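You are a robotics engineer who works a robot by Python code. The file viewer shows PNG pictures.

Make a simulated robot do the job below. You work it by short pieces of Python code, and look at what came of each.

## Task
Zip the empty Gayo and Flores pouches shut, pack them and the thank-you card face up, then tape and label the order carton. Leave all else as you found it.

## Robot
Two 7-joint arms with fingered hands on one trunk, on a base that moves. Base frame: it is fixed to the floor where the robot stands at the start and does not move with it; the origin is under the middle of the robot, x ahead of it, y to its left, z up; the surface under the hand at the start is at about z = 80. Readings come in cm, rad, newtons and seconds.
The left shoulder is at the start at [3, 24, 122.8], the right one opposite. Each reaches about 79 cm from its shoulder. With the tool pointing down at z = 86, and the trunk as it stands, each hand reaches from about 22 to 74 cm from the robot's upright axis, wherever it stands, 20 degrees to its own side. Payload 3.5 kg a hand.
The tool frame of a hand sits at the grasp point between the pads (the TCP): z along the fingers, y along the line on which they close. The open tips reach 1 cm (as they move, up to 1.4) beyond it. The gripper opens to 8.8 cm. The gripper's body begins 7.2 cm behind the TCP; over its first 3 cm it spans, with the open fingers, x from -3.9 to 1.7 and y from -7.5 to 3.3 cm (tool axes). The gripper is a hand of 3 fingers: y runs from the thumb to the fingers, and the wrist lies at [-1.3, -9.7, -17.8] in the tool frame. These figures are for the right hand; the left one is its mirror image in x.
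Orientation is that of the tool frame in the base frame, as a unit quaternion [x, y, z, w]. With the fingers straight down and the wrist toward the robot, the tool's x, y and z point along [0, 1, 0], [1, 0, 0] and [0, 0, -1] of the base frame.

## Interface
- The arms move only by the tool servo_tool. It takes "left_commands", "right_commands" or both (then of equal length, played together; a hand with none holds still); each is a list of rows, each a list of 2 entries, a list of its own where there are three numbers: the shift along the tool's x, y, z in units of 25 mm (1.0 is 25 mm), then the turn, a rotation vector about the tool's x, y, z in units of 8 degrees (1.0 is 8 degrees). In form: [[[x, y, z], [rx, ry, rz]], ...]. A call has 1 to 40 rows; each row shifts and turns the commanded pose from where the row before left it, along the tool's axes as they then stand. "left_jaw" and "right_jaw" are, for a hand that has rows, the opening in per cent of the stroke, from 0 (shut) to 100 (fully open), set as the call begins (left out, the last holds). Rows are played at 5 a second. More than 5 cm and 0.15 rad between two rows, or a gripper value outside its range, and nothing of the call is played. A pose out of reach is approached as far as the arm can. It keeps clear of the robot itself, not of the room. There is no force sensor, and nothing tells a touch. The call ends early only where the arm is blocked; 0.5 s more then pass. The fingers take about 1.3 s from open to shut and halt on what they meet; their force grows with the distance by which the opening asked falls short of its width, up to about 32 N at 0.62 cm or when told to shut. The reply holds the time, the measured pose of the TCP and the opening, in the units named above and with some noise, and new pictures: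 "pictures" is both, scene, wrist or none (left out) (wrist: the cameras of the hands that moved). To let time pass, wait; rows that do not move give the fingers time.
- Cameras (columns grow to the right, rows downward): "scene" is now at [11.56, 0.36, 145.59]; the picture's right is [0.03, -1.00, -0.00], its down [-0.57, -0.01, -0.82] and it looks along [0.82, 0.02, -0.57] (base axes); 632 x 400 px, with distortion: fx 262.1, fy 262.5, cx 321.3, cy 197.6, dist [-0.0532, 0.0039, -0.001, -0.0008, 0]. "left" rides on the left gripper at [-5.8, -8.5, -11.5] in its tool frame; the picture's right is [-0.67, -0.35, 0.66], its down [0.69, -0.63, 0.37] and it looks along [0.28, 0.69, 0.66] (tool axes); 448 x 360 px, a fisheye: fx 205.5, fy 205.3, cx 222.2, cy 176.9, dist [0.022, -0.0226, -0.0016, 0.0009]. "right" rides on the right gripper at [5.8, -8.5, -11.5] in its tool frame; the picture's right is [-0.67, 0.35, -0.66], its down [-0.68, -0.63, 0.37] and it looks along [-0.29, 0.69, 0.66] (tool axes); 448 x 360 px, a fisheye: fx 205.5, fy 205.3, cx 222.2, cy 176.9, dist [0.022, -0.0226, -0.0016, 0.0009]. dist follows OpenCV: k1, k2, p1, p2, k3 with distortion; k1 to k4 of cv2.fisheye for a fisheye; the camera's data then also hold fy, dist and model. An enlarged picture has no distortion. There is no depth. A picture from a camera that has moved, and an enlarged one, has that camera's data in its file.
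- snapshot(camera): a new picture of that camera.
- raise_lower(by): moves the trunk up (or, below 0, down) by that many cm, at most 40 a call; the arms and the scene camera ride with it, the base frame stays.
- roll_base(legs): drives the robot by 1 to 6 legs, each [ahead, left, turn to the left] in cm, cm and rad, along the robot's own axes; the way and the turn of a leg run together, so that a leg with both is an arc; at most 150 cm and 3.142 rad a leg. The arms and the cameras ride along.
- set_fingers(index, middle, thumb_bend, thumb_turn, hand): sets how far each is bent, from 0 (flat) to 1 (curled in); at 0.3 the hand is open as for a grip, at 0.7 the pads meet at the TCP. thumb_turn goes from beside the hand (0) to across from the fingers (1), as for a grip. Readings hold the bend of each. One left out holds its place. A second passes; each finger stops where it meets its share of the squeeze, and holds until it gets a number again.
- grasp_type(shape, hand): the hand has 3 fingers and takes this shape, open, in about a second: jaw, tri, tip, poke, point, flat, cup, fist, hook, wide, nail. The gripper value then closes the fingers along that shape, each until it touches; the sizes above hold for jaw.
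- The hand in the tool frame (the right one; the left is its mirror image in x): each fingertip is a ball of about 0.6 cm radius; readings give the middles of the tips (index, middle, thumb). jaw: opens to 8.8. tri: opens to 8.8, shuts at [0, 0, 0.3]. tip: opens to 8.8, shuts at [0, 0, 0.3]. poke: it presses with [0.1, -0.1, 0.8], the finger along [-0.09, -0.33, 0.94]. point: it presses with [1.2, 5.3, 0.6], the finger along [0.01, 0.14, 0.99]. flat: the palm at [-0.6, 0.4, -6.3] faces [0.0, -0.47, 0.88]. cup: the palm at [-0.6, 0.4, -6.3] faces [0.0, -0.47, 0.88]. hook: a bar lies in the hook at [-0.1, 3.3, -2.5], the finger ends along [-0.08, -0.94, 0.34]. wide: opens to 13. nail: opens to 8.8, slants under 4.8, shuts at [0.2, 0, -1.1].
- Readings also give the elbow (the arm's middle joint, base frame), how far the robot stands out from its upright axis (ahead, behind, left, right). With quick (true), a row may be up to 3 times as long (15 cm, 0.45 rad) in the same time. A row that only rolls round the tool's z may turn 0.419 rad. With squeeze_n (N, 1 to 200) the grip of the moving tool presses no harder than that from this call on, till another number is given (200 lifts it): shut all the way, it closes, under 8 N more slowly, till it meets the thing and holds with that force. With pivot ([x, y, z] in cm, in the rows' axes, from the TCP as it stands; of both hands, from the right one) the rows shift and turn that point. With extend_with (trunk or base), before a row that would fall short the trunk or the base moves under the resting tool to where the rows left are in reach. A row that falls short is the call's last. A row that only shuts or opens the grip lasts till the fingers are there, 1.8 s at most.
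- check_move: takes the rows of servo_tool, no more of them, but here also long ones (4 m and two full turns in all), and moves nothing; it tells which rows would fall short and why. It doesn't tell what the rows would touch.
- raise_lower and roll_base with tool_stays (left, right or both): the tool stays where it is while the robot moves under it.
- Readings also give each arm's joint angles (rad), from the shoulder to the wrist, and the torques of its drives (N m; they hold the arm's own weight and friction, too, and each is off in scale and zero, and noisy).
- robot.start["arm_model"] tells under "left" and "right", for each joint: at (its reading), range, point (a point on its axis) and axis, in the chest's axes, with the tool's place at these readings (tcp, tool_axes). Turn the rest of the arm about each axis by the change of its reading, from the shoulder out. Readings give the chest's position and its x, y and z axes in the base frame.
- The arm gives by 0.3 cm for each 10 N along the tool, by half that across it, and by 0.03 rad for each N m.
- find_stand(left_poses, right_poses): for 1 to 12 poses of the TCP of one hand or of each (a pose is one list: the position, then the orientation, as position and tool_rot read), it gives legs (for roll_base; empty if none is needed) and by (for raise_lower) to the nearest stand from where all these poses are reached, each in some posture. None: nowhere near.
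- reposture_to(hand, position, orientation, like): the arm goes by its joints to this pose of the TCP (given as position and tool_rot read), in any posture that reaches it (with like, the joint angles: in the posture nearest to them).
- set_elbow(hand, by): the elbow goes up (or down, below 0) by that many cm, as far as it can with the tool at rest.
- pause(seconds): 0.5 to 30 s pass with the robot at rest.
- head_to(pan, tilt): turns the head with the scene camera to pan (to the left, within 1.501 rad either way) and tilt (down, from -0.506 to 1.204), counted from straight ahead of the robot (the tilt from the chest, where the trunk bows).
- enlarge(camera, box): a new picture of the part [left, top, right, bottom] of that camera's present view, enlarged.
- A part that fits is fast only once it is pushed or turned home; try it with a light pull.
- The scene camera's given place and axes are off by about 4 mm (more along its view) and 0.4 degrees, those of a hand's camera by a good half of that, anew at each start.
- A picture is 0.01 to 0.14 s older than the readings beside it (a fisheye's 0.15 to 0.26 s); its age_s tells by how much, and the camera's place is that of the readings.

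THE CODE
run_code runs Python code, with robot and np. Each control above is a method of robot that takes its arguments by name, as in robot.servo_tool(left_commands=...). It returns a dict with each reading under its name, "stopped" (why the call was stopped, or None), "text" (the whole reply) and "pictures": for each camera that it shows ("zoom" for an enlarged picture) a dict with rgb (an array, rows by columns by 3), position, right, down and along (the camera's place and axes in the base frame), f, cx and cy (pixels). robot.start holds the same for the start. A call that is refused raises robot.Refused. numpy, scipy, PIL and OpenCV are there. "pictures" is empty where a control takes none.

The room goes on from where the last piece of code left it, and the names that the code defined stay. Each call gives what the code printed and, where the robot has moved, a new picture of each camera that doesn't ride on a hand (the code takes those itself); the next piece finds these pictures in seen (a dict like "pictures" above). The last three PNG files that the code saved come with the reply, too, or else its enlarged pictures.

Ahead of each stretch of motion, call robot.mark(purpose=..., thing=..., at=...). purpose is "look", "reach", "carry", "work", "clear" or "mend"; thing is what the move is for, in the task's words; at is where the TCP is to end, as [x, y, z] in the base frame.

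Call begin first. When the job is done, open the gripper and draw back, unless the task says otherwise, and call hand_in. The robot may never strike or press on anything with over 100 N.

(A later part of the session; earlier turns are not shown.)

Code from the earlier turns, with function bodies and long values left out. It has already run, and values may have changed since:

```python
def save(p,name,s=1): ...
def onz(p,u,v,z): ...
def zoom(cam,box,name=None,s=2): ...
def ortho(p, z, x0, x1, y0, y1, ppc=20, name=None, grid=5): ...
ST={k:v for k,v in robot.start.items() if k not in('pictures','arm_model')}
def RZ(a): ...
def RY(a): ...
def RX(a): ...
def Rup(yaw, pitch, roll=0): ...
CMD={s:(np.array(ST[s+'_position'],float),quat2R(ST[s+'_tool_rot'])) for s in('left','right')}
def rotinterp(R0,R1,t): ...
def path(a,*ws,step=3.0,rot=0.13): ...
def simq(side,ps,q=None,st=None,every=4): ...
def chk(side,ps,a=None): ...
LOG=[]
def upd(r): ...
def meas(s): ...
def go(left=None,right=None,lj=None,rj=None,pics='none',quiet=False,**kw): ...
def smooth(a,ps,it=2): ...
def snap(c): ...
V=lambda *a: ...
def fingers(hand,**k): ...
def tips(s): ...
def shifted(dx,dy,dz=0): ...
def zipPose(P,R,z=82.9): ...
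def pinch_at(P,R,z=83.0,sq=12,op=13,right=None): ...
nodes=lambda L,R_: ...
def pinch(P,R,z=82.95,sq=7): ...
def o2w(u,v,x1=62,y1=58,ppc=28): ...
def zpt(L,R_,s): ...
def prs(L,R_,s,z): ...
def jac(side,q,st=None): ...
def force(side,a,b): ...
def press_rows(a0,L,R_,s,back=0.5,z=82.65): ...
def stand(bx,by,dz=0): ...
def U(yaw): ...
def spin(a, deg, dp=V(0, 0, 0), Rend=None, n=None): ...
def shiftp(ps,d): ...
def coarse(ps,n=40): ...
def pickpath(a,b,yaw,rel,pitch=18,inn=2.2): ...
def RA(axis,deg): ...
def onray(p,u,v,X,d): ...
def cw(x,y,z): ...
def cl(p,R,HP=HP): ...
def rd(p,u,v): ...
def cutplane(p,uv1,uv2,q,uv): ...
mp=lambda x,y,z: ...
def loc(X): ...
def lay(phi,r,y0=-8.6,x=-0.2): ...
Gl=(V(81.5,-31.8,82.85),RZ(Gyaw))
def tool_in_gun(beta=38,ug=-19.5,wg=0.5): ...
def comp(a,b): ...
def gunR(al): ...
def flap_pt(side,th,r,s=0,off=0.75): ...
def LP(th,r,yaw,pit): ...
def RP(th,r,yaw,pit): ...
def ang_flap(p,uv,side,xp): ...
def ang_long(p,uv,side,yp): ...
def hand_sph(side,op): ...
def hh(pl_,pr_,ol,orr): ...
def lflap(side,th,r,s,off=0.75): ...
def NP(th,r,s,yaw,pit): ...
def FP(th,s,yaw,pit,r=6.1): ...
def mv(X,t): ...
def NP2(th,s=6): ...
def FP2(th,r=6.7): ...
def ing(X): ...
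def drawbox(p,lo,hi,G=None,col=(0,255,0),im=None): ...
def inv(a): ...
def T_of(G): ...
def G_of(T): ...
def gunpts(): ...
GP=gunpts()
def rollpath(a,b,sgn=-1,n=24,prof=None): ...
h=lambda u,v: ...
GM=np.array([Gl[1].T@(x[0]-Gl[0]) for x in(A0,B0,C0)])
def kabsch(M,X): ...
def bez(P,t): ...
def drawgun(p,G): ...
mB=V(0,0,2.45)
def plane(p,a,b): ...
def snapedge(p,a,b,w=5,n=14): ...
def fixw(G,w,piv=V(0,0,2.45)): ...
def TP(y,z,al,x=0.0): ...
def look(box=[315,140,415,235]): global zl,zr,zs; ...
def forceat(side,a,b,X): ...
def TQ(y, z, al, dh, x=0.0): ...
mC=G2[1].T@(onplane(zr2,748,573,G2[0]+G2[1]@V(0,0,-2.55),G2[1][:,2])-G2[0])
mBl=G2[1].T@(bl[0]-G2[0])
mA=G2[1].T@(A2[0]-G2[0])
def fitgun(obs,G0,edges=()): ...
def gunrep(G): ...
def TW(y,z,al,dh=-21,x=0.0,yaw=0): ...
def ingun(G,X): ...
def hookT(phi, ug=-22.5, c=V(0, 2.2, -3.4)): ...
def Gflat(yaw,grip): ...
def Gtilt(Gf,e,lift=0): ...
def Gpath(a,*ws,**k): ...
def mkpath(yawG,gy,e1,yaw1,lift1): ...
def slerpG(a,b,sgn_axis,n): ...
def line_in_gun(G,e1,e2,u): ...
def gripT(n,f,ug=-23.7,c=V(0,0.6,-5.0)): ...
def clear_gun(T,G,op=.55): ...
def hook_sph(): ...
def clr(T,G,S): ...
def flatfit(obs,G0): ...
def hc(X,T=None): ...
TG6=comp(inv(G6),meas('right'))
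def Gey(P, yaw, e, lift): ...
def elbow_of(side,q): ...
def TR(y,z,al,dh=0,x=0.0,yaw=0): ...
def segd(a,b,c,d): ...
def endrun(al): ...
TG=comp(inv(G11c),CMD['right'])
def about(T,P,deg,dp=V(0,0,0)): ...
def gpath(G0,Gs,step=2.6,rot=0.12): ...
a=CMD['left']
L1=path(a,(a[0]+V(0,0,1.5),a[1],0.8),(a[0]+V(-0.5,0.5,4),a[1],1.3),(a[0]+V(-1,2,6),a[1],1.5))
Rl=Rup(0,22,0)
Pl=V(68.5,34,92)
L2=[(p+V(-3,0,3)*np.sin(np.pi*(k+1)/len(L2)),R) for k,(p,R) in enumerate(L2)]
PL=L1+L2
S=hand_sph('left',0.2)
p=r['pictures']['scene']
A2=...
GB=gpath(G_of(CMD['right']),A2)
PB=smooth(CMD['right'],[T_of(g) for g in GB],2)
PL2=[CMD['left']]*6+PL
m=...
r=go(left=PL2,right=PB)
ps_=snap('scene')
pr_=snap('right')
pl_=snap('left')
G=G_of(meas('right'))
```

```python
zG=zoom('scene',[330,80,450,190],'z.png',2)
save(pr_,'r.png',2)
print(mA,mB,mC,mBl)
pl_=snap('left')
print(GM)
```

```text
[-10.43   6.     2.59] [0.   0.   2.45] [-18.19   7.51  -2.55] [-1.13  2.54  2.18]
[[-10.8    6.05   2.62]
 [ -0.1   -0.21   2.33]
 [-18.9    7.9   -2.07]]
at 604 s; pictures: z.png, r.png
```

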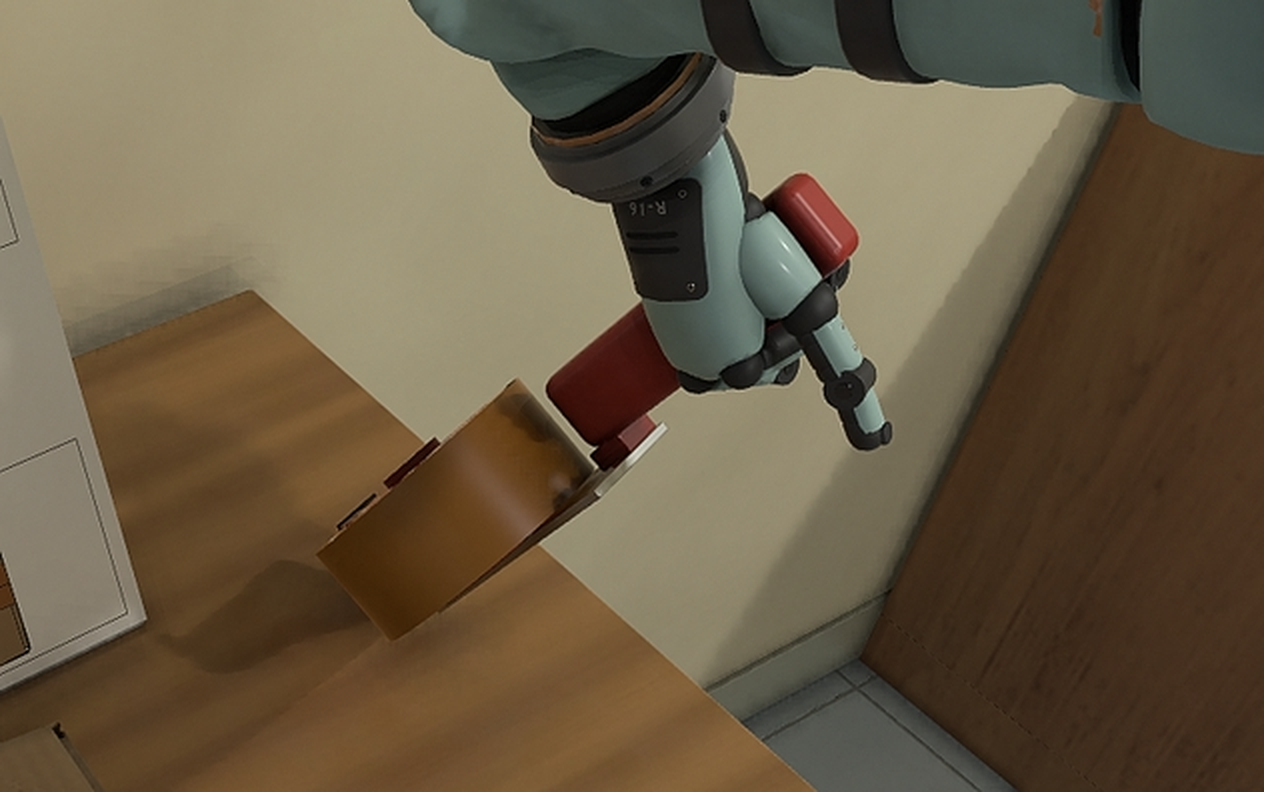

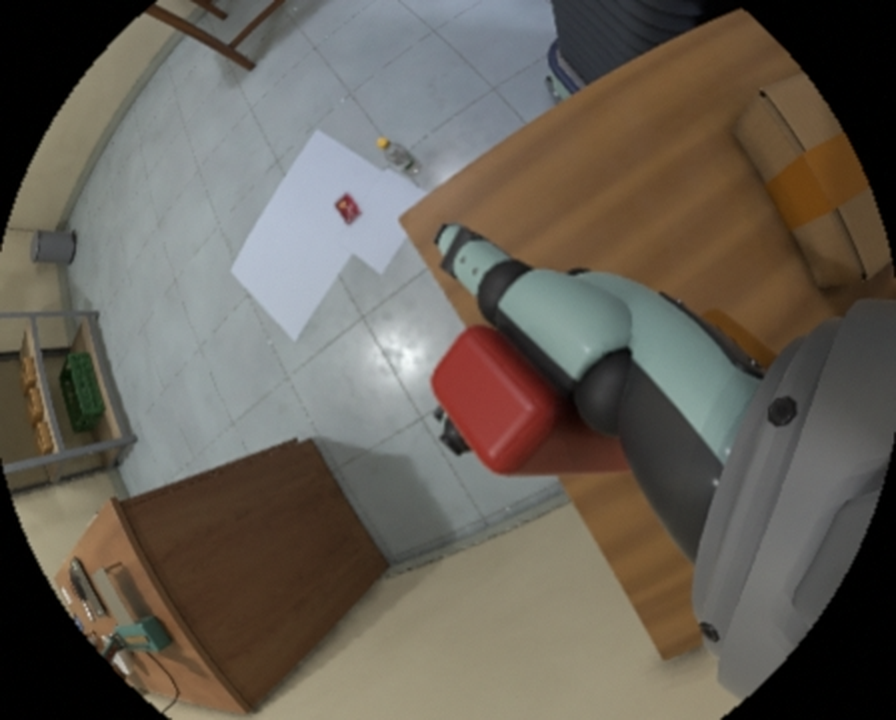

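```python
obs=[(zG,mA,410,461),(zG,mC,599,496),(zG,(-18.2,0,-2.55),665,428),(zG,(-29.6,3.9,0),830,217),(pr_,(-29.6,3.9,0),245,199),(zG,(-17,5,0),575,412)]
Gn=fitgun(obs,G_of(meas('right')))
print(Gn[0],Gn[1].round(2)); u=Gn[1][:,0]; print('yaw',np.degrees(np.arctan2(u[1],u[0])),'e',np.degrees(np.arcsin(-u[2])),'v z',Gn[1][2,1])
im=drawgun(zG,Gn); im=drawbox(zG,(-29.6,2.9,-1.55),(-17,5,1.55),Gn,im=im); save(im,'z.png')
im=drawgun(pr_,Gn); im=drawbox(pr_,(-29.6,2.9,-1.55),(-17,5,1.55),Gn,im=im); save(im,'r.png',2)
X=Gn[0]+GP@Gn[1].T; print('low',X[X[:,2].argmin()],'tip',Gn[0]+Gn[1]@V(1,0,-2.85))
TGn=comp(inv(Gn),meas('right')); print(TGn)
```

```text
res [0.29 0.44 0.83 0.05 0.34 0.7 ] []
roller [ 14.4  -31.87  82.4 ] alpha -18.6 w yaw -163.5 pitch 29.8 TCP in gun [-25.7   -0.72  -3.38] tool z in gun [ 0.06 -0.89 -0.45]
[ 74.48 -28.93  82.4 ] [[ 0.43 -0.36  0.83]
 [ 0.29  0.92  0.25]
 [-0.86  0.13  0.5 ]]
yaw 34.13288128865457 e 58.971657002692375 v z 0.13420934226596876
low [ 72.75 -29.26  80.02] tip [ 72.54 -29.35  80.12]
(array([-25.7 ,  -0.72,  -3.38]), array([[-0.8 ,  0.59,  0.06],
       [ 0.23,  0.39, -0.89],
       [-0.55, -0.7 , -0.45]]))
at 604 s; pictures: z.png, r.png
```

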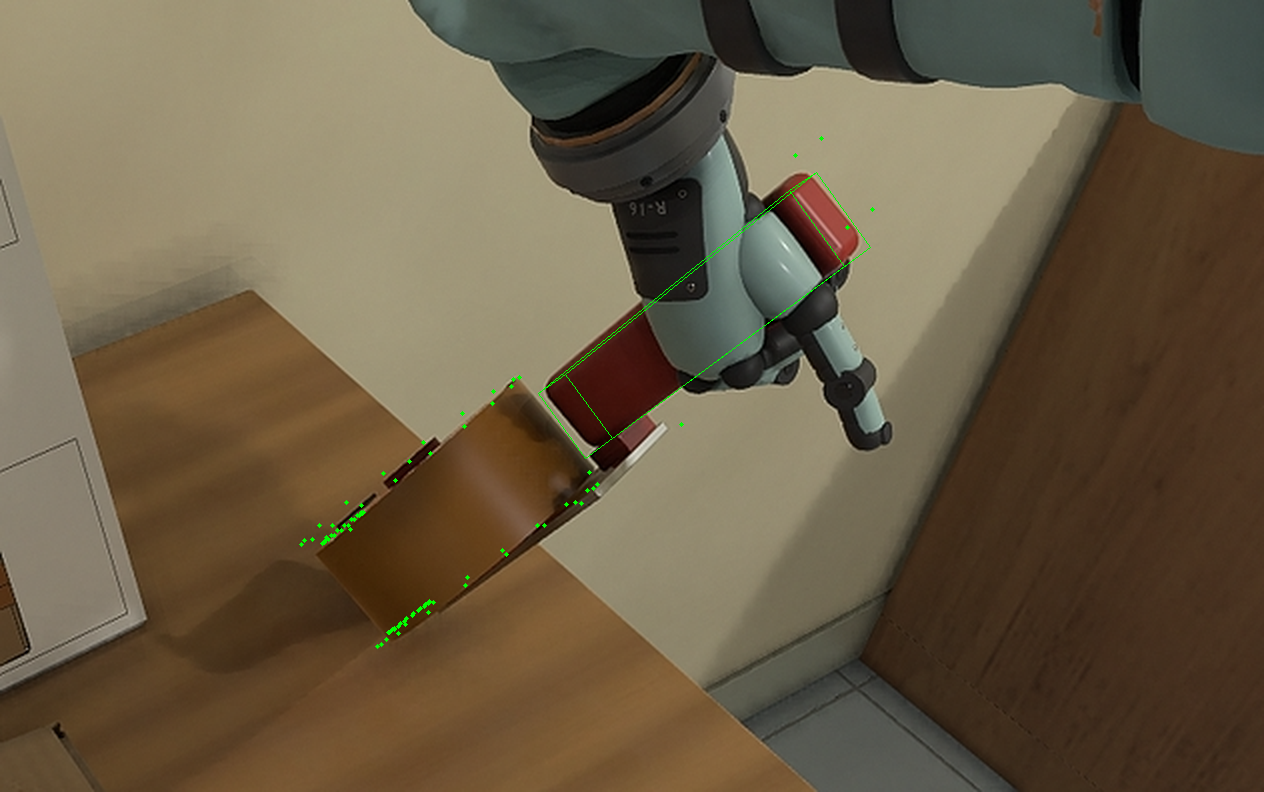

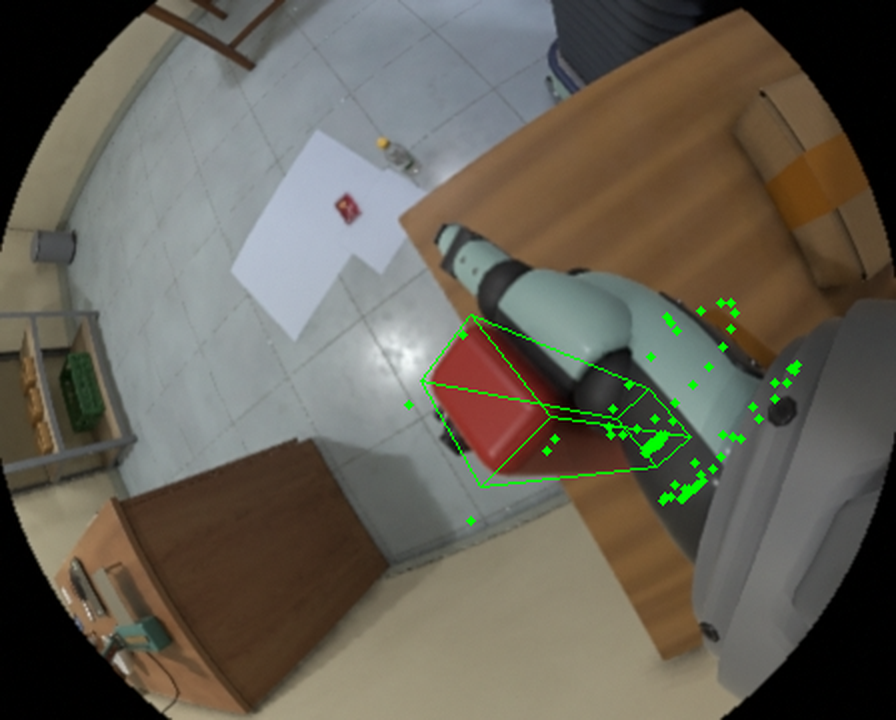

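```python
TGold=TG; TG=comp(inv(Gn),CMD['right']) 
Gs=[Gey(V(75.5,-30,0),24,46,0.9),Gey(V(80,-31.1,0),15,32,0.9),Gey(V(82.5,-31.6,0),12,22,0.3)]
GC=gpath(Gn,Gs,step=1.8,rot=0.08)
PC=smooth(CMD['right'],[T_of(g) for g in GC],1)
print(len(PC)); simq('right',PC,every=2)
HS=np.array([(3.91,4.06,-3.46,.7),(3.5,1.5,-5.5,1.2),(-0.2,1.4,-2.2,1.0),(-0.2,2.4,-5.1,1.2),(5.8,-8.5,-11.5,2.5),(-1.3,-4.8,-11.3,3.8)])
for T in PC[::2]+PC[-1:]:
    X=T[0]+HS[:,:3]@T[1].T; G=G_of(T); Y=G[0]+GP@G[1].T; print((X[:,2]-HS[:,3]).round(1),Y[:,2].min().round(1),(G[0]+G[1]@V(1,0,-2.85)).round(1))
r=chk('right',PC)
```

```text
11
0 [ 60.69 -37.98 101.66] [ 1.33  1.26 -1.52  1.31  1.99 -2.05 -0.82] 0.0
2 [ 59.49 -38.22 100.26] [ 1.27  1.36 -1.5   1.49  1.82 -1.88 -0.76] 0.0
4 [ 58.77 -38.2   98.31] [ 1.21  1.41 -1.49  1.58  1.7  -1.73 -0.68] 0.0
6 [ 58.55 -37.92  95.79] [ 1.15  1.41 -1.47  1.59  1.61 -1.59 -0.59] 0.0
8 [ 58.52 -37.69  92.95] [ 1.09  1.4  -1.47  1.6   1.49 -1.45 -0.5 ] 0.0
10 [ 58.66 -37.55  89.81] [ 1.01  1.39 -1.46  1.6   1.34 -1.29 -0.41] 0.0
[100.4 102.7 100.3 100.4 113.  105.8] 80.1 [ 73.4 -29.5  80.2]
[ 98.2 100.6  98.8  98.7 111.1 104.6] 80.5 [ 74.9 -29.9  80.6]
[ 95.7  98.2  96.8  96.8 108.6 102.9] 80.8 [ 76.7 -30.2  80.8]
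[ 92.8  95.4  94.4  94.4 105.7 100.9] 80.8 [ 79.  -30.7  80.8]
[ 89.6  92.4  91.6  91.8 102.4  98.4] 80.7 [ 80.9 -31.2  80.7]
[86.2 88.9 88.6 88.8 98.5 95.4] 80.4 [ 82.5 -31.6  80.3]
[86.2 88.9 88.6 88.8 98.5 95.4] 80.4 [ 82.5 -31.6  80.3]
every row is in reach
right fingertips at the last pose, as now bent (base frame): [[56.5, -35.2, 93.4], [58.6, -34.7, 92.8], [54.9, -32.6, 87.1]]
at 606 s; pictures: scene
```

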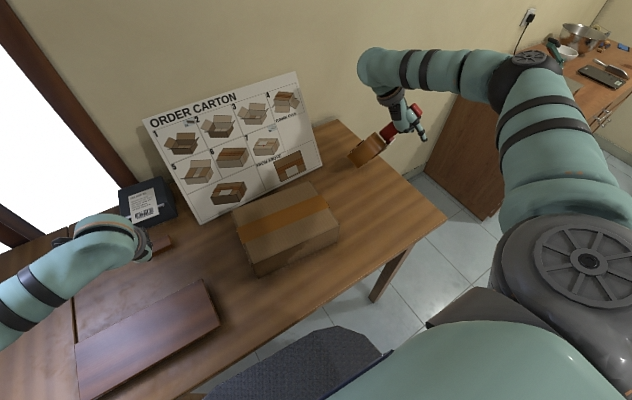

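```python
r=go(right=PC)
pr_=snap('right'); zG=zoom('scene',[325,100,445,200],None,2)
G=G_of(meas('right'))
im=drawgun(zG,G); im=drawbox(zG,(-29.6,2.9,-1.55),(-17,5,1.55),G,im=im); save(im,'z.png'); save(pr_,'r.png',2)
```

```text
t 610.9 stopped: None
  right [ 58.24 -37.46  90.04] err [-0.42  0.09  0.23] rot [ 0.3  -0.28 -0.55] w 5.58 q [ 1.    1.4  -1.44  1.62  1.34 -1.3  -0.4 ]
at 611 s; pictures: scene, z.png, r.png
```

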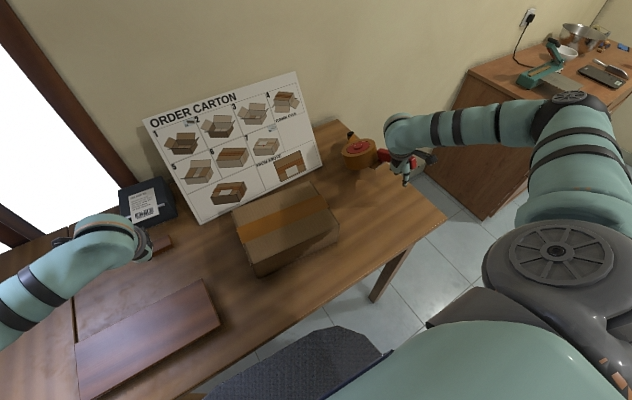

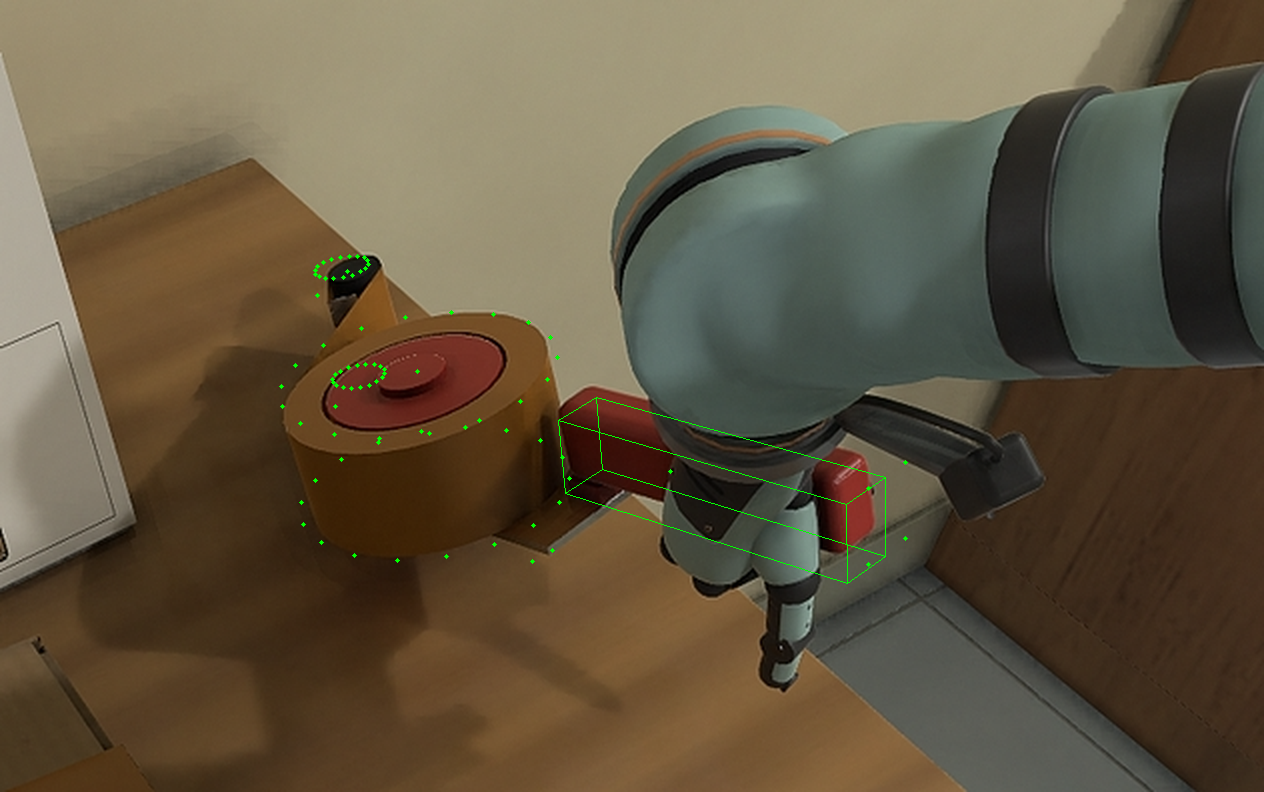

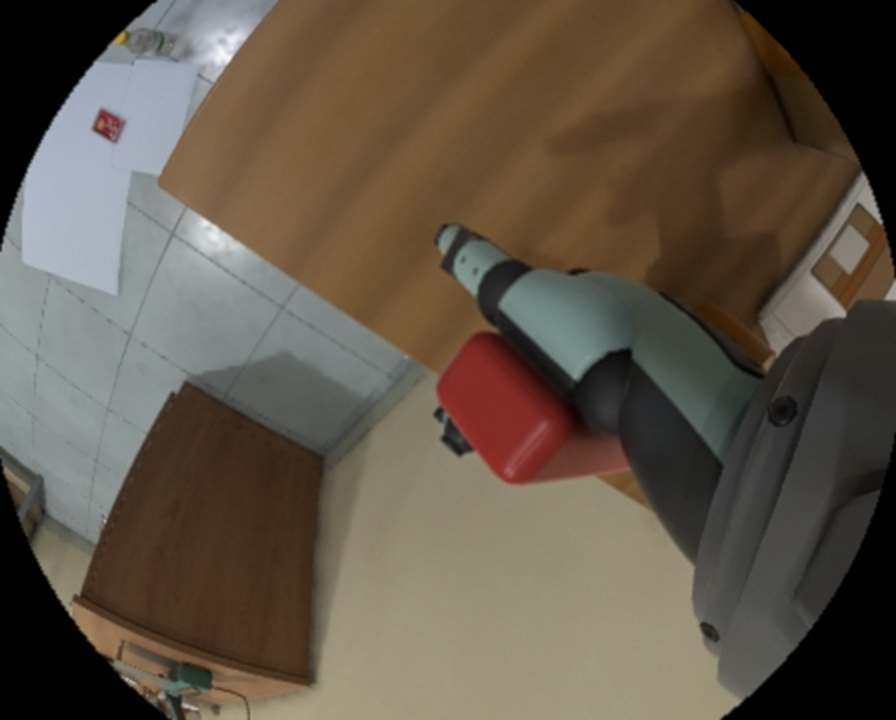

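```python
obs=[(zG,mA,412,370),(zG,mB,354,271),(zG,mC,550,551),(zG,(-29.6,3.9,0),853,500),(pr_,(-29.6,3.9,0),250,203)]
Gn=fitgun(obs,G_of(meas('right')))
def gdesc(G):
    u=G[1][:,0]; print('origin',G[0].round(1),'yaw %.1f e %.1f roll %.1f'%(np.degrees(np.arctan2(u[1],u[0])),np.degrees(np.arcsin(-u[2])),np.degrees(np.arcsin(G[1][2,1]))),'tip',(G[0]+G[1]@V(1,0,-2.85)).round(1),'CoM',(G[0]+G[1]@V(-12,4,0)).round(1),'grip',(G[0]+G[1]@V(-25.5,3.95,0)).round(1))
gdesc(Gn); gdesc(Gl)
Tm=meas('right'); ct=Tm[1].T@(Gn[0]+Gn[1]@V(-25.5,3.95,0)-Tm[0]); print('grip in tool',ct, 'R',Tm[1].round(2)); print(comp(inv(Gn),Tm))
for e in (5,6,7):
  for ro in (0,10,20):
    G=Gey(V(82.5,-31.6,0),12,e,0); c=G[0]+G[1]@V(-25.5,3.95,0)
    R=RA(G[1][:,0],ro)@G[1]@TG6[1]; T=(c-R@ct,ortho(R))
    X=T[0]+HS[:,:3]@T[1].T; F=T[0]+np.array([(0.5,3,-1.9),(-0.9,3,-1.9),(0.5,.6,.3),(-.9,.6,.3),(.5,4.9,.2),(-.9,5,.3)])@R.T
    print(e,ro,T[0].round(1),R[:,2].round(2),(X[:,2]-HS[:,3]).round(1),F[:,2].round(1))
```

```text
res [0.11 0.02 0.21 0.27 0.19] []
roller [ 22.46 -35.78  83.18] alpha -18.1 w yaw -157.4 pitch 64.6 TCP in gun [-25.34  -0.42  -4.18] tool z in gun [ 0.13 -0.85 -0.52]
origin [ 82.6 -32.8  83.2] yaw 8.9 e 24.7 roll -5.4 tip [ 82.3 -33.1  80.2] CoM [ 71.  -30.6  87.8] grip [ 58.9 -32.5  93.5]
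origin [ 81.5 -31.8  82.8] yaw 9.5 e -0.0 roll 0.0 tip [ 82.5 -31.6  80. ] CoM [ 69.  -29.8  82.8] grip [ 55.7 -32.1  82.8]
grip in tool [-1.27 -0.64 -5.88] R [[-0.98  0.21  0.08]
 [ 0.03  0.45 -0.89]
 [-0.22 -0.87 -0.44]]
(array([-25.34,  -0.42,  -4.18]), array([[-0.78,  0.61,  0.13],
       [ 0.24,  0.48, -0.85],
       [-0.58, -0.63, -0.52]]))
Traceback (most recent call last):
  File "code277", line 10, in <module>
    R=RA(G[1][:,0],ro)@G[1]@TG6[1]; T=(c-R@ct,ortho(R))
                                              ~~~~~^^^
TypeError: ortho() missing 5 required positional arguments: 'z', 'x0', 'x1', 'y0', and 'y1'
at 611 s; pictures: none, as the robot has not moved
```

```python
for e in (5,6,7):
  for ro in (0,10,20):
    G=Gey(V(82.5,-32.3,0),11,e,0); c=G[0]+G[1]@V(-25.5,3.95,0)
    R=RA(G[1][:,0],ro)@G[1]@TG6[1]; T=(c-R@ct,R)
    X=T[0]+HS[:,:3]@T[1].T; F=T[0]+np.array([(0.5,3,-1.9),(-0.9,3,-1.9),(0.5,.6,.3),(-.9,.6,.3),(.5,4.9,.2),(-.9,5,.3)])@R.T
    print(e,ro,T[0].round(1),R[:,2].round(2),(X[:,2]-HS[:,3]).round(1),F[:,2].round(1))
# finger tip curve from the log
D=sorted({(l['right_bend'][0],)+tuple(l['right_fingertips'][0]) for l in LOG if 'right_bend' in l})
print([d for d in D][::12]); print(ST['right_bend'],ST['right_fingertips'])
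```

```text
5 0 [ 54.4 -37.9  81.4] [-0.09 -0.84 -0.53] [78.9 81.7 80.4 80.9 91.9 87.7] [79.9 79.9 80.7 80.8 77.2 77.1]
5 10 [ 54.2 -37.2  80.8] [-0.12 -0.74 -0.66] [79.4 82.1 80.2 81.2 92.3 88. ] [79.8 79.8 80.2 80.1 77.  76.8]
5 20 [ 54.  -36.3  80.3] [-0.16 -0.62 -0.77] [80.  82.6 80.1 81.5 92.4 88.2] [79.9 79.8 79.7 79.6 77.1 76.8]
6 0 [ 54.4 -37.9  81.9] [-0.1  -0.85 -0.52] [79.5 82.2 80.9 81.4 92.5 88.2] [80.4 80.4 81.3 81.3 77.6 77.6]
6 10 [ 54.2 -37.2  81.3] [-0.13 -0.74 -0.65] [79.9 82.7 80.7 81.6 92.9 88.5] [80.3 80.3 80.7 80.6 77.5 77.3]
6 20 [ 54.  -36.3  80.8] [-0.17 -0.62 -0.77] [80.5 83.2 80.6 82.  93.  88.6] [80.4 80.3 80.2 80.1 77.6 77.3]
7 0 [ 54.4 -37.9  82.4] [-0.11 -0.85 -0.52] [80.  82.7 81.4 81.8 93.1 88.6] [80.9 80.9 81.8 81.8 78.1 78. ]
7 10 [ 54.2 -37.1  81.8] [-0.15 -0.75 -0.65] [80.4 83.2 81.2 82.1 93.5 88.9] [80.8 80.7 81.2 81.1 78.  77.8]
7 20 [ 54.  -36.3  81.3] [-0.18 -0.62 -0.76] [81.  83.7 81.1 82.4 93.6 89. ] [80.9 80.7 80.7 80.6 78.1 77.8]
[(0.27, 0.24, 5.31, 0.04), (0.33, 0.51, 4.46, 0.36), (0.45, 0.67, 3.4, 0.33), (0.6, 0.52, 1.64, 0.28), (0.84, 0.47, -1.8, -1.79), (0.94, 1.11, -2.31, -3.76)]
[0.95, 0.93, 0.77, 0.13] [[1.05, -2.38, -3.84], [-0.76, -1.04, -3.77], [4.15, 3.94, -3.51]]
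at 611 s; pictures: none, as the robot has not moved
```

```python
def gripP(e,yaw=10.5):
    G=Gey(V(82.4,-32.6,0),yaw,e,0); return G,G[0]+G[1]@V(-25.5,3.95,0)
a=CMD['right']; c0=a[0]+a[1]@ct
G,c1=gripP(8.5); R1=RA(G[1][:,0],14)@G[1]@TG6[1]
n=10; PD=[]
for k in range(1,n+1):
    t=k/n; t=t*(2-t)*0.5+t*0.5
    _,c=gripP(24.7+(8.5-24.7)*t); c=c+(c0-gripP(24.7)[1])*(1-t)
    R=rotinterp(a[1],R1,t); PD.append((c-R@ct,R))
simq('right',PD,every=3)
r=go(right=PD)
pr_=snap('right'); zG=zoom('scene',[325,115,445,205],None,2)
im=drawgun(zG,Gl); save(im,'z.png'); save(pr_,'r.png',2)
print(tips('right'))
```

```text
0 [ 57.88 -37.51  88.72] [ 0.99  1.37 -1.44  1.56  1.41 -1.28 -0.46] 0.0
3 [ 56.02 -37.31  85.9 ] [ 0.95  1.34 -1.43  1.45  1.6  -1.26 -0.61] 0.0
6 [ 54.79 -37.08  83.78] [ 0.92  1.3  -1.42  1.35  1.75 -1.26 -0.72] 0.0
9 [ 54.03 -36.88  82.33] [ 0.9   1.26 -1.41  1.26  1.86 -1.29 -0.81] 0.0
t 615.6 stopped: None
  right [ 53.72 -36.9   82.61] err [-0.31 -0.02  0.28] rot [-0.25 -0.08 -0.3 ] w 5.5 q [ 0.92  1.29 -1.45  1.29  1.86 -1.26 -0.8 ]
[[ 53.27 -35.6   86.97]
 [ 55.16 -35.14  86.16]
 [ 50.54 -30.99  82.54]]
at 616 s; pictures: scene, z.png, r.png
```

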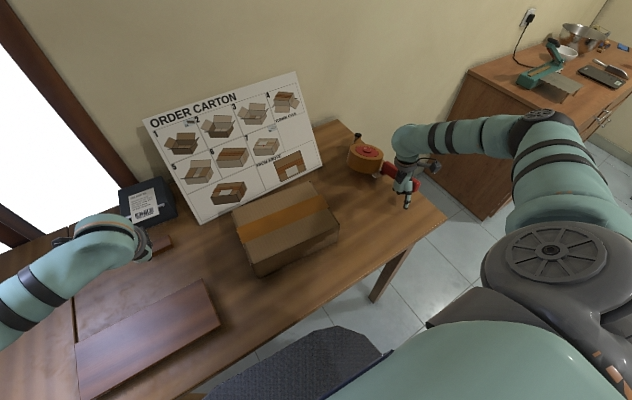

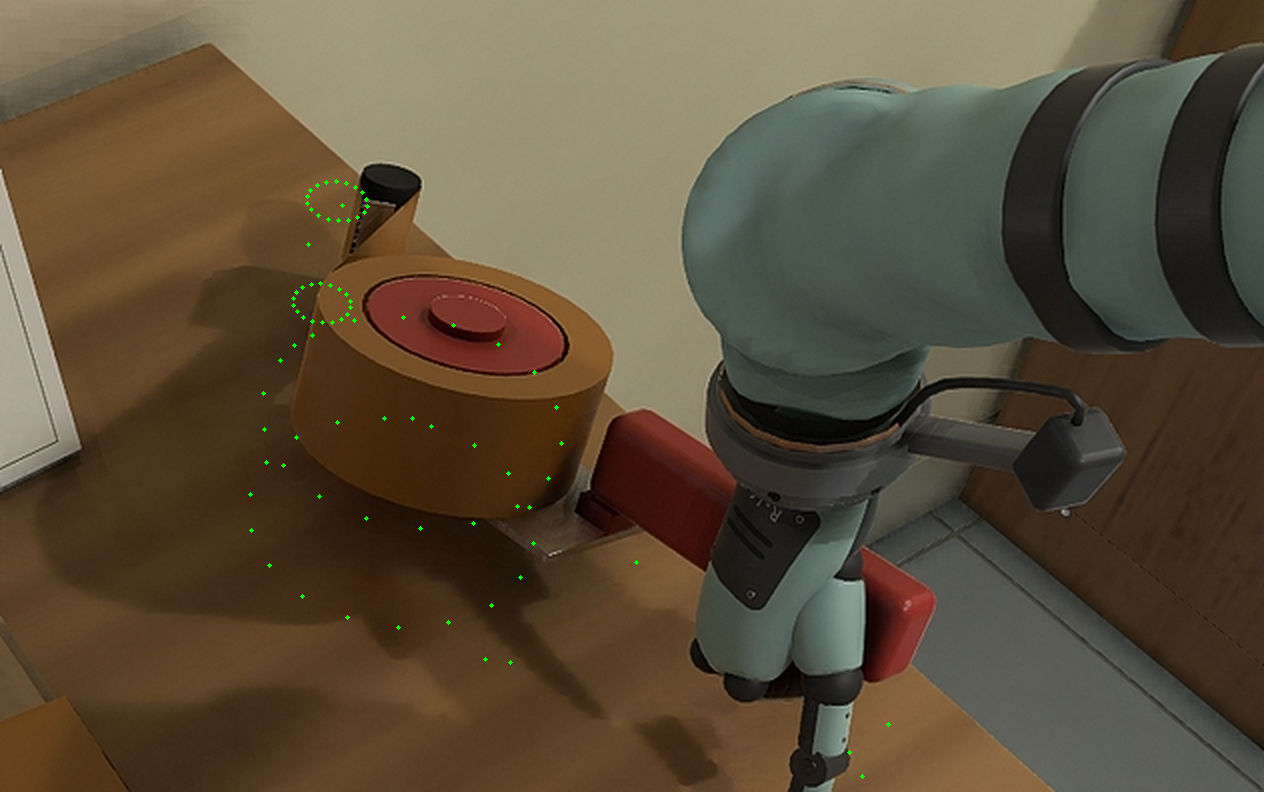

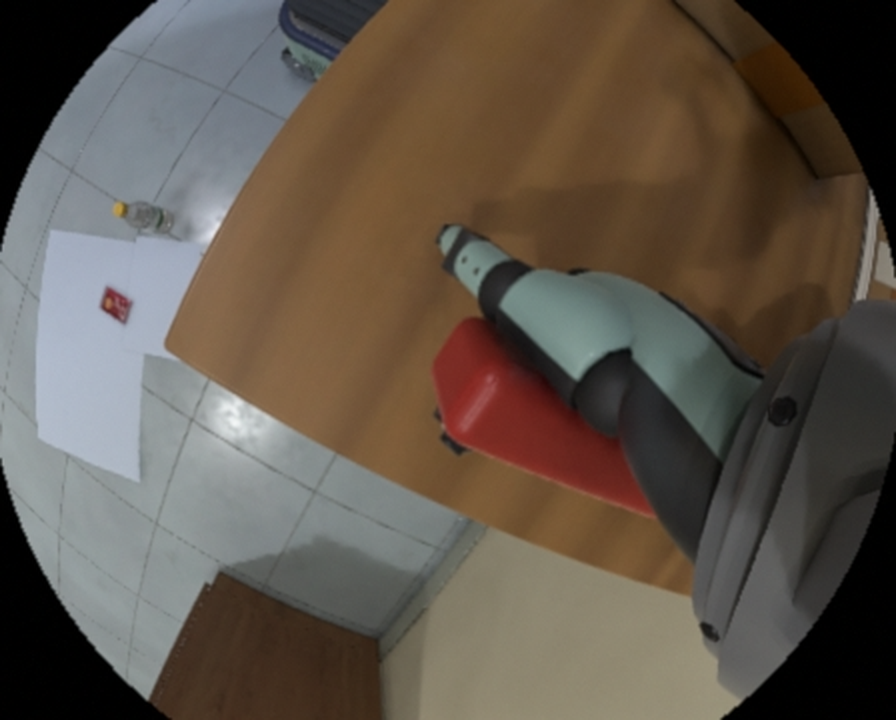

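```python
obs=[(zG,mA,467,314),(zG,mB,391,180),(zG,mC,547,556),(zG,(-29.6,3.9,0),908,634),(pr_,(-29.6,3.9,0),231,186)]
Gn=fitgun(obs,Gl); gdesc(Gn); gdesc(Gl)
print('table edge',[onz(zG,u,v,80).round(1) for u,v in[(210,43),(440,248),(1056,791)]])
Tm=meas('right'); print(Tm[1].T@(Gn[0]+Gn[1]@V(-25.5,3.95,0)-Tm[0]))
```

```text
res [0.06 0.05 0.26 0.13 0.08] []
roller [ 21.27 -36.94  82.94] alpha -40.8 w yaw 128.6 pitch 73.3 TCP in gun [-27.42  -0.27  -4.63] tool z in gun [-0.17 -0.83 -0.53]
origin [ 81.4 -34.   82.9] yaw 7.8 e 8.7 roll 14.1 tip [ 81.8 -33.2  80.1] CoM [ 69.2 -31.7  85.7] grip [ 56.  -33.6  87.8]
origin [ 81.5 -31.8  82.8] yaw 9.5 e -0.0 roll 0.0 tip [ 82.5 -31.6  80. ] CoM [ 69.  -29.8  82.8] grip [ 55.7 -32.1  82.8]
table edge [array([ 99.2, -36.9,  80. ]), array([ 82.4, -38.3,  80. ]), array([ 48.4, -41.4,  80. ])]
[-1.24 -1.32 -6.3 ]
at 616 s; pictures: none, as the robot has not moved
```

```python
robot.mark(purpose='clear',thing='tape gun',at=[54.0,-30.0,95.0])
r=fingers('right',index=0.7,middle=0.7)
pr_=snap('right'); zG=zoom('scene',[325,120,445,215],None,2)
im=drawgun(zG,Gl); save(im,'z.png'); save(pr_,'r.png',2)
print(tips('right'))
```

```text
t 617.1 None [-0.26  0.02  0.26] [[0.46, -1.71, -1.07], [-0.96, -0.23, -0.58], [4.11, 4.03, -3.44]] [0.81, 0.75, 0.77, 0.14]
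[[ 53.41 -37.21  84.6 ]
 [ 54.8  -36.78  83.07]
 [ 50.6  -30.95  82.39]]
at 617 s; pictures: scene, z.png, r.png
```

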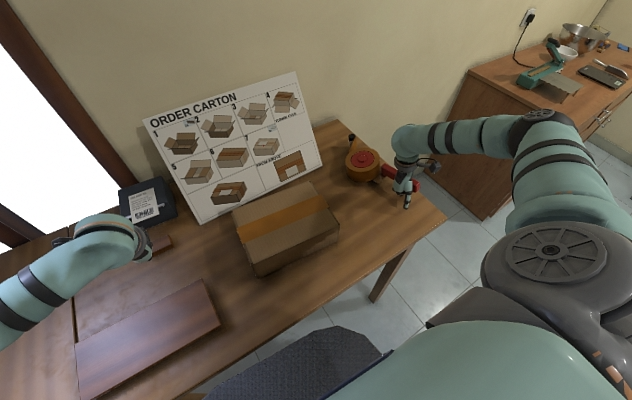

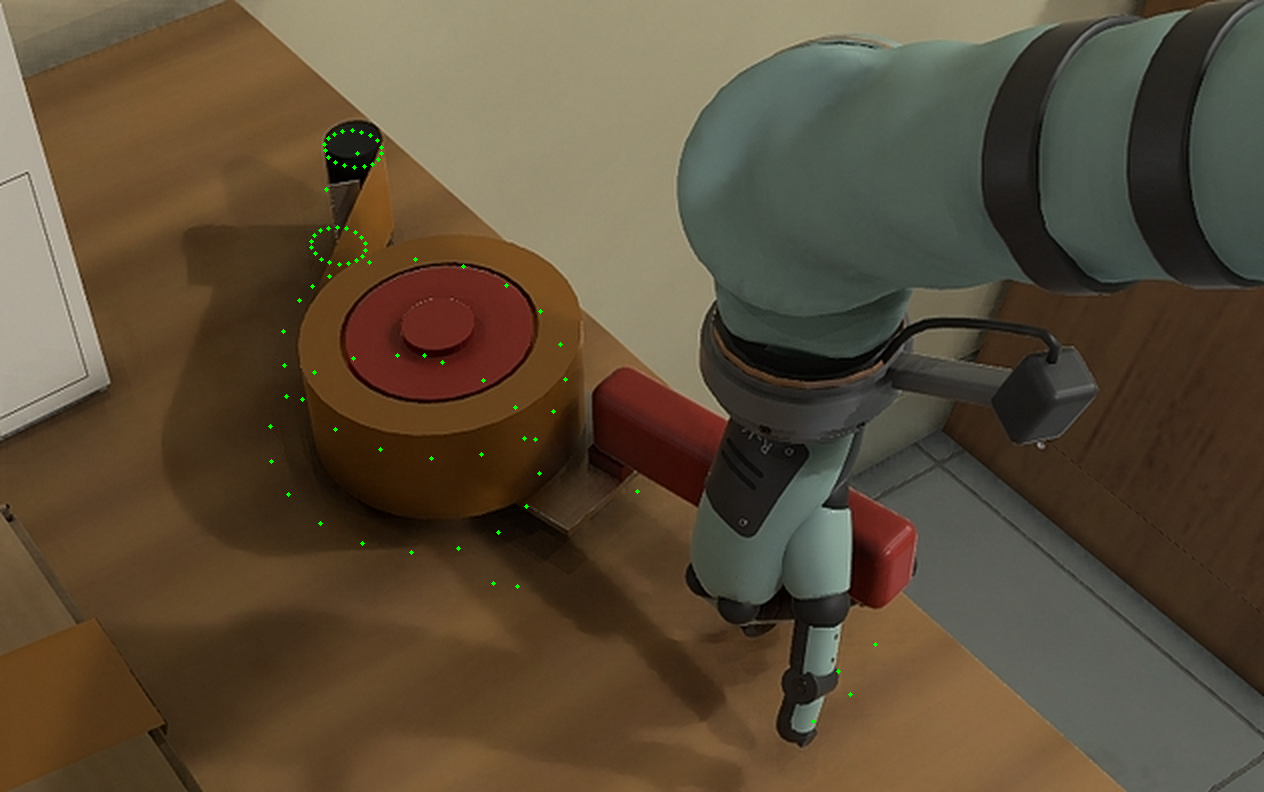

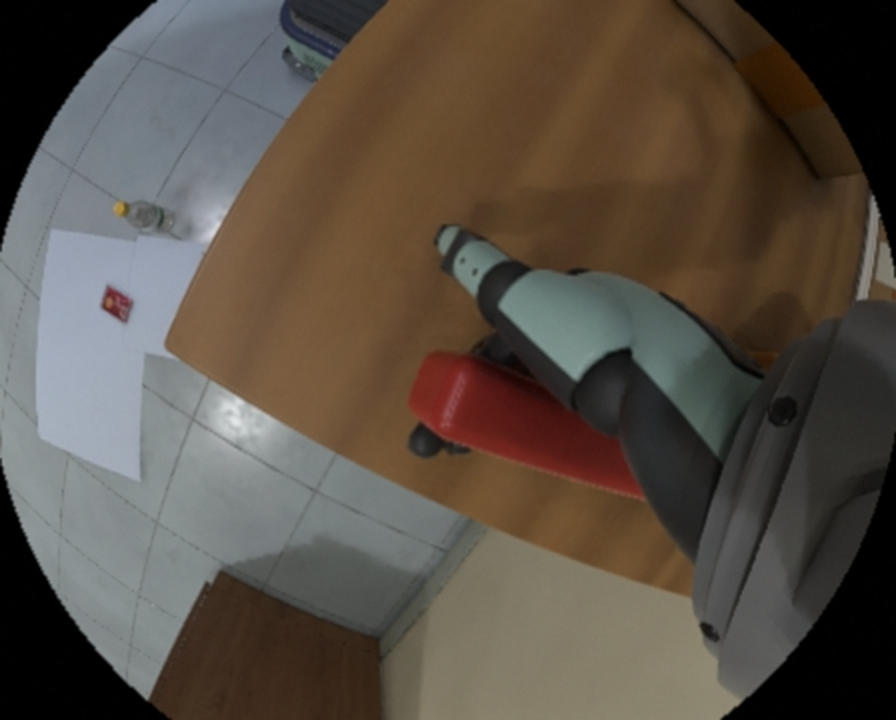

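```python
r=robot.snapshot(camera='right'); print({k:v for k,v in r.items() if k.startswith('right') or k=='time_s'}); pr_=r['pictures']['right']
save(pr_,'r.png',2)
obs=[(zG,mA,437,323),(zG,mB,353,141),(zG,mC,568,532),(zG,(-29.6,3.9,0),892,566),(pr_,(-29.6,3.9,0),215,195)]
Gn=fitgun(obs,Gl); gdesc(Gn); gdesc(Gl)
Tm=meas('right'); print(Tm[1].T@(Gn[0]+Gn[1]@V(-27,3.95,0)-Tm[0]),Tm)
```

```text
{}
res [0.04 0.07 0.15 0.32 0.3 ] []
roller [ 21.37 -35.31  83.17] alpha -51.6 w yaw -124.7 pitch 77.1 TCP in gun [-27.55   2.28  -4.89] tool z in gun [-0.21 -0.53 -0.82]
origin [ 81.5 -32.3  83.2] yaw 12.3 e 9.5 roll -8.6 tip [ 82.1 -32.7  80.2] CoM [ 69.  -31.   84.5] grip [ 56.  -33.9  86.8]
origin [ 81.5 -31.8  82.8] yaw 9.5 e -0.0 roll 0.0 tip [ 82.5 -31.6  80. ] CoM [ 69.  -29.8  82.8] grip [ 55.7 -32.1  82.8]
[ 0.09 -1.35 -5.02] (array([ 53.77, -36.86,  82.59]), array([[-0.98,  0.06, -0.18],
       [ 0.17,  0.69, -0.7 ],
       [ 0.08, -0.72, -0.69]]))
at 619 s; pictures: r.png
```

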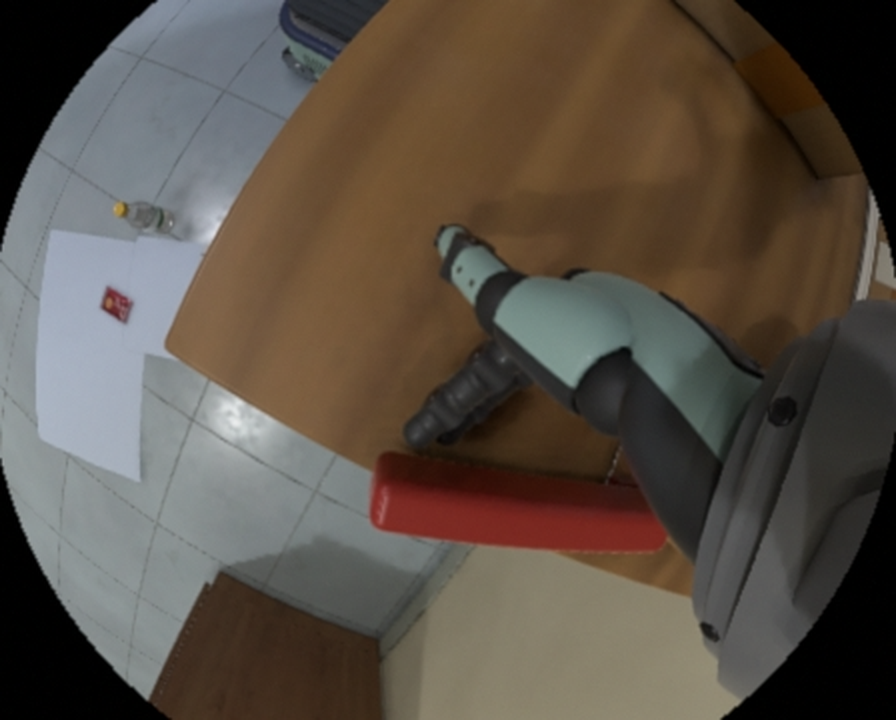

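```python
zG=zoom('scene',[325,120,445,215],None,2)
im=drawgun(zG,Gl); save(im,'z.png')
```

```text
at 621 s; pictures: z.png
```

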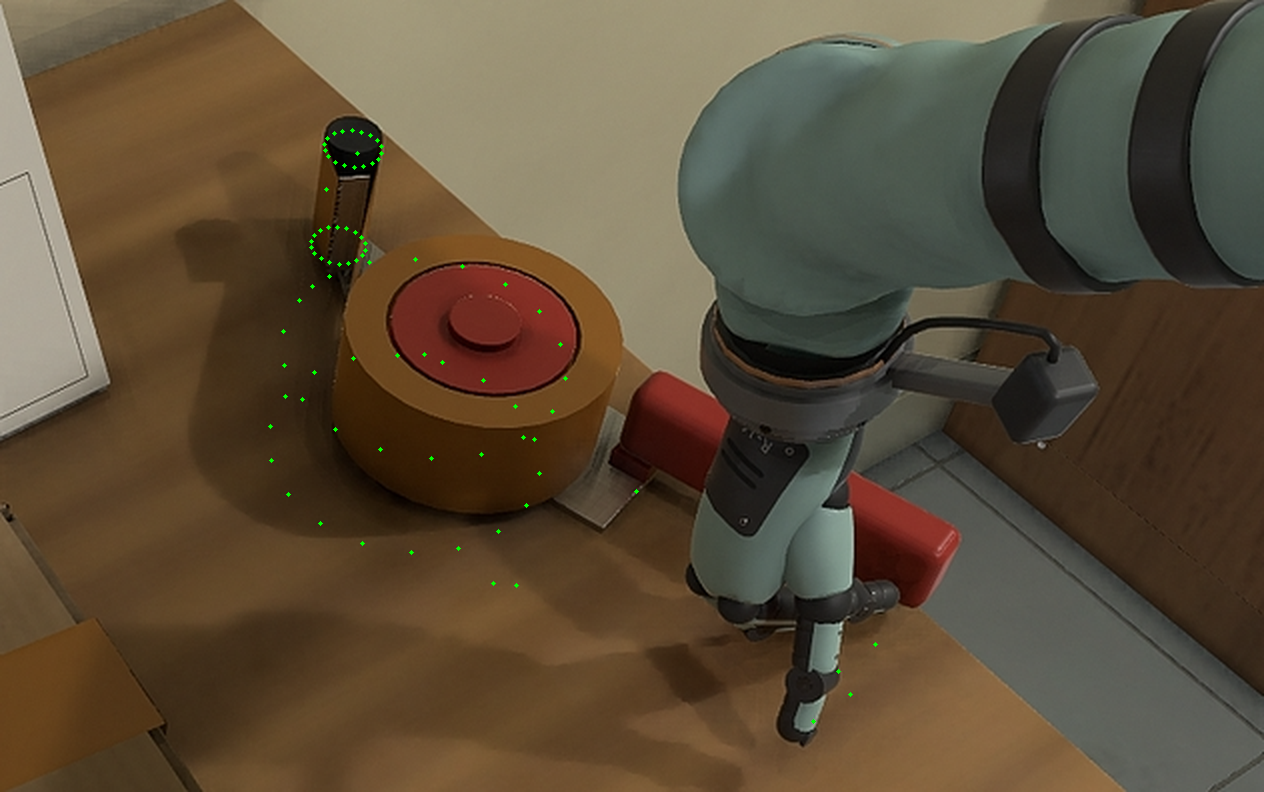

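```python
obs=[(zG,mA,484,320),(zG,mB,353,137),(zG,mC,600,527),(zG,(-29.6,3.9,0),932,567),(pr_,(-29.6,3.9,0),188,246)]
Gn=fitgun(obs,Gl); gdesc(Gn); gdesc(Gl)
for nm,P in dict(roller=V(0,0,0),hub=V(-10.4,6,0),com=V(-12,4,0),mid=V(-15,4,0),grip=V(-23,4,0),end=V(-29.6,4,0)).items():
    print(nm,(Gn[0]+Gn[1]@P-Gl[0]-Gl[1]@P).round(1))
```

```text
res [0.16 0.04 0.19 0.25 0.18] []
roller [ 22.36 -35.46  82.6 ] alpha -86.6 w yaw -165.7 pitch 88.8 TCP in gun [-28.28   6.5   -0.64] tool z in gun [-0.41 -0.59 -0.69]
origin [ 82.5 -32.5  82.6] yaw 21.6 e 1.2 roll 0.2 tip [ 83.3 -32.1  79.7] CoM [ 69.8 -33.2  82.9] grip [ 57.3 -38.2  83.2]
origin [ 81.5 -31.8  82.8] yaw 9.5 e -0.0 roll 0.0 tip [ 82.5 -31.6  80. ] CoM [ 69.  -29.8  82.8] grip [ 55.7 -32.1  82.8]
roller [ 1.  -0.7 -0.2]
hub [ 0.3 -3.1 -0. ]
com [ 0.8 -3.4  0. ]
mid [ 1.  -4.   0.1]
grip [ 1.5 -5.6  0.3]
end [ 1.8 -6.9  0.4]
at 621 s; pictures: none, as the robot has not moved
```

```python
Gn=(V(Gn[0][0],Gn[0][1],82.85),RZ(21.6))
Rg=RY(-25)@RX(-22)@np.array([[-1,0,0],[0,1,0],[0,0,-1.]])   # in the gun frame
print(Rg.round(2))
Tg=(V(-22.5,3.95,0.0),Rg)
Tn=comp(Gn,Tg); Th=comp(Gl,Tg)
a=CMD['right']; up=(Tn[0]+V(-2,2,7.5),Tn[1])
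P1=smooth(a,path(a,(a[0]+V(-0.3,1.5,1.5),a[1],1.5),(a[0]+V(0.5,2,5),rotinterp(a[1],Tn[1],.3),2),up),1)
P2=path(up,(Tn[0]+V(-1.2,0.2,3.5),Tn[1],1.5),(Tn[0],Tn[1],1.2))
P3=path(Tn,(Th[0],Th[1],1.0))
q=simq('right',P1+P2+P3,every=3)
for op in (0.5,0.22):
    S_=hand_sph('right',op); X=Tn[0]+S_[:,:3]@Tn[1].T; print(op,(X[:,2]-S_[:,3]).round(1)); print(np.round((X-Gn[0])@Gn[1],1)[[0,1,2,7,8]])
r=chk('right',P1+P2+P3)
```

```text
[[-0.91  0.16  0.39]
 [ 0.    0.93 -0.37]
 [-0.42 -0.34 -0.84]]
0 [ 53.88 -36.13  83.08] [ 0.94  1.28 -1.45  1.31  1.87 -1.28 -0.77] 0.0
3 [ 54.27 -35.04  86.17] [ 0.92  1.42 -1.39  1.48  1.88 -1.19 -0.91] 0.0
6 [ 55.95 -34.97  88.54] [ 0.81  1.54 -1.25  1.52  2.08 -0.99 -1.43] 0.0
9 [ 58.09 -35.11  90.35] [ 0.62  1.55 -1.03  1.38  2.52 -1.01 -2.1 ] 0.0
12 [ 58.89 -36.91  86.35] [ 0.61  1.42 -1.03  1.18  2.54 -1.05 -2.2 ] 0.0
15 [ 59.79 -37.06  83.72] [ 0.62  1.32 -1.04  1.06  2.54 -1.06 -2.24] 0.0
18 [ 59.61 -35.28  82.85] [ 0.61  1.34 -1.07  1.17  2.47 -0.92 -2.16] 0.0
21 [ 58.89 -32.53  82.85] [ 0.62  1.4  -1.14  1.36  2.33 -0.72 -1.97] 0.0
22 [ 58.66 -31.62  82.85] [ 0.63  1.42 -1.17  1.41  2.27 -0.66 -1.89] 0.0
0.5 [80.8 81.4 81.3 82.1 84.1 85.5 87.6 83.  85.3 87.1 89.5 90.7 93.6 96.7 90.7 93. ]
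[[-22.4   6.5  -1.4]
 [-21.1   6.5  -0.8]
 [-22.1   7.6  -0.3]
 [-22.9   1.3   0.8]
 [-24.1   1.5   3.3]]
0.22 [81.2 81.8 81.6 82.3 84.1 85.5 87.6 82.6 84.9 87.  89.5 90.7 93.6 96.7 90.7 93. ]
[[-22.6   5.3  -1. ]
 [-21.3   5.3  -0.4]
 [-22.3   6.8   0. ]
 [-22.7   2.4   0.4]
 [-23.9   2.7   2.9]]
every row is in reach
right fingertips at the last pose, as now bent (base frame): [[58.1, -32.4, 83.1], [59.3, -31.1, 82.9], [53.3, -27.5, 82.7]]
at 623 s; pictures: scene
```

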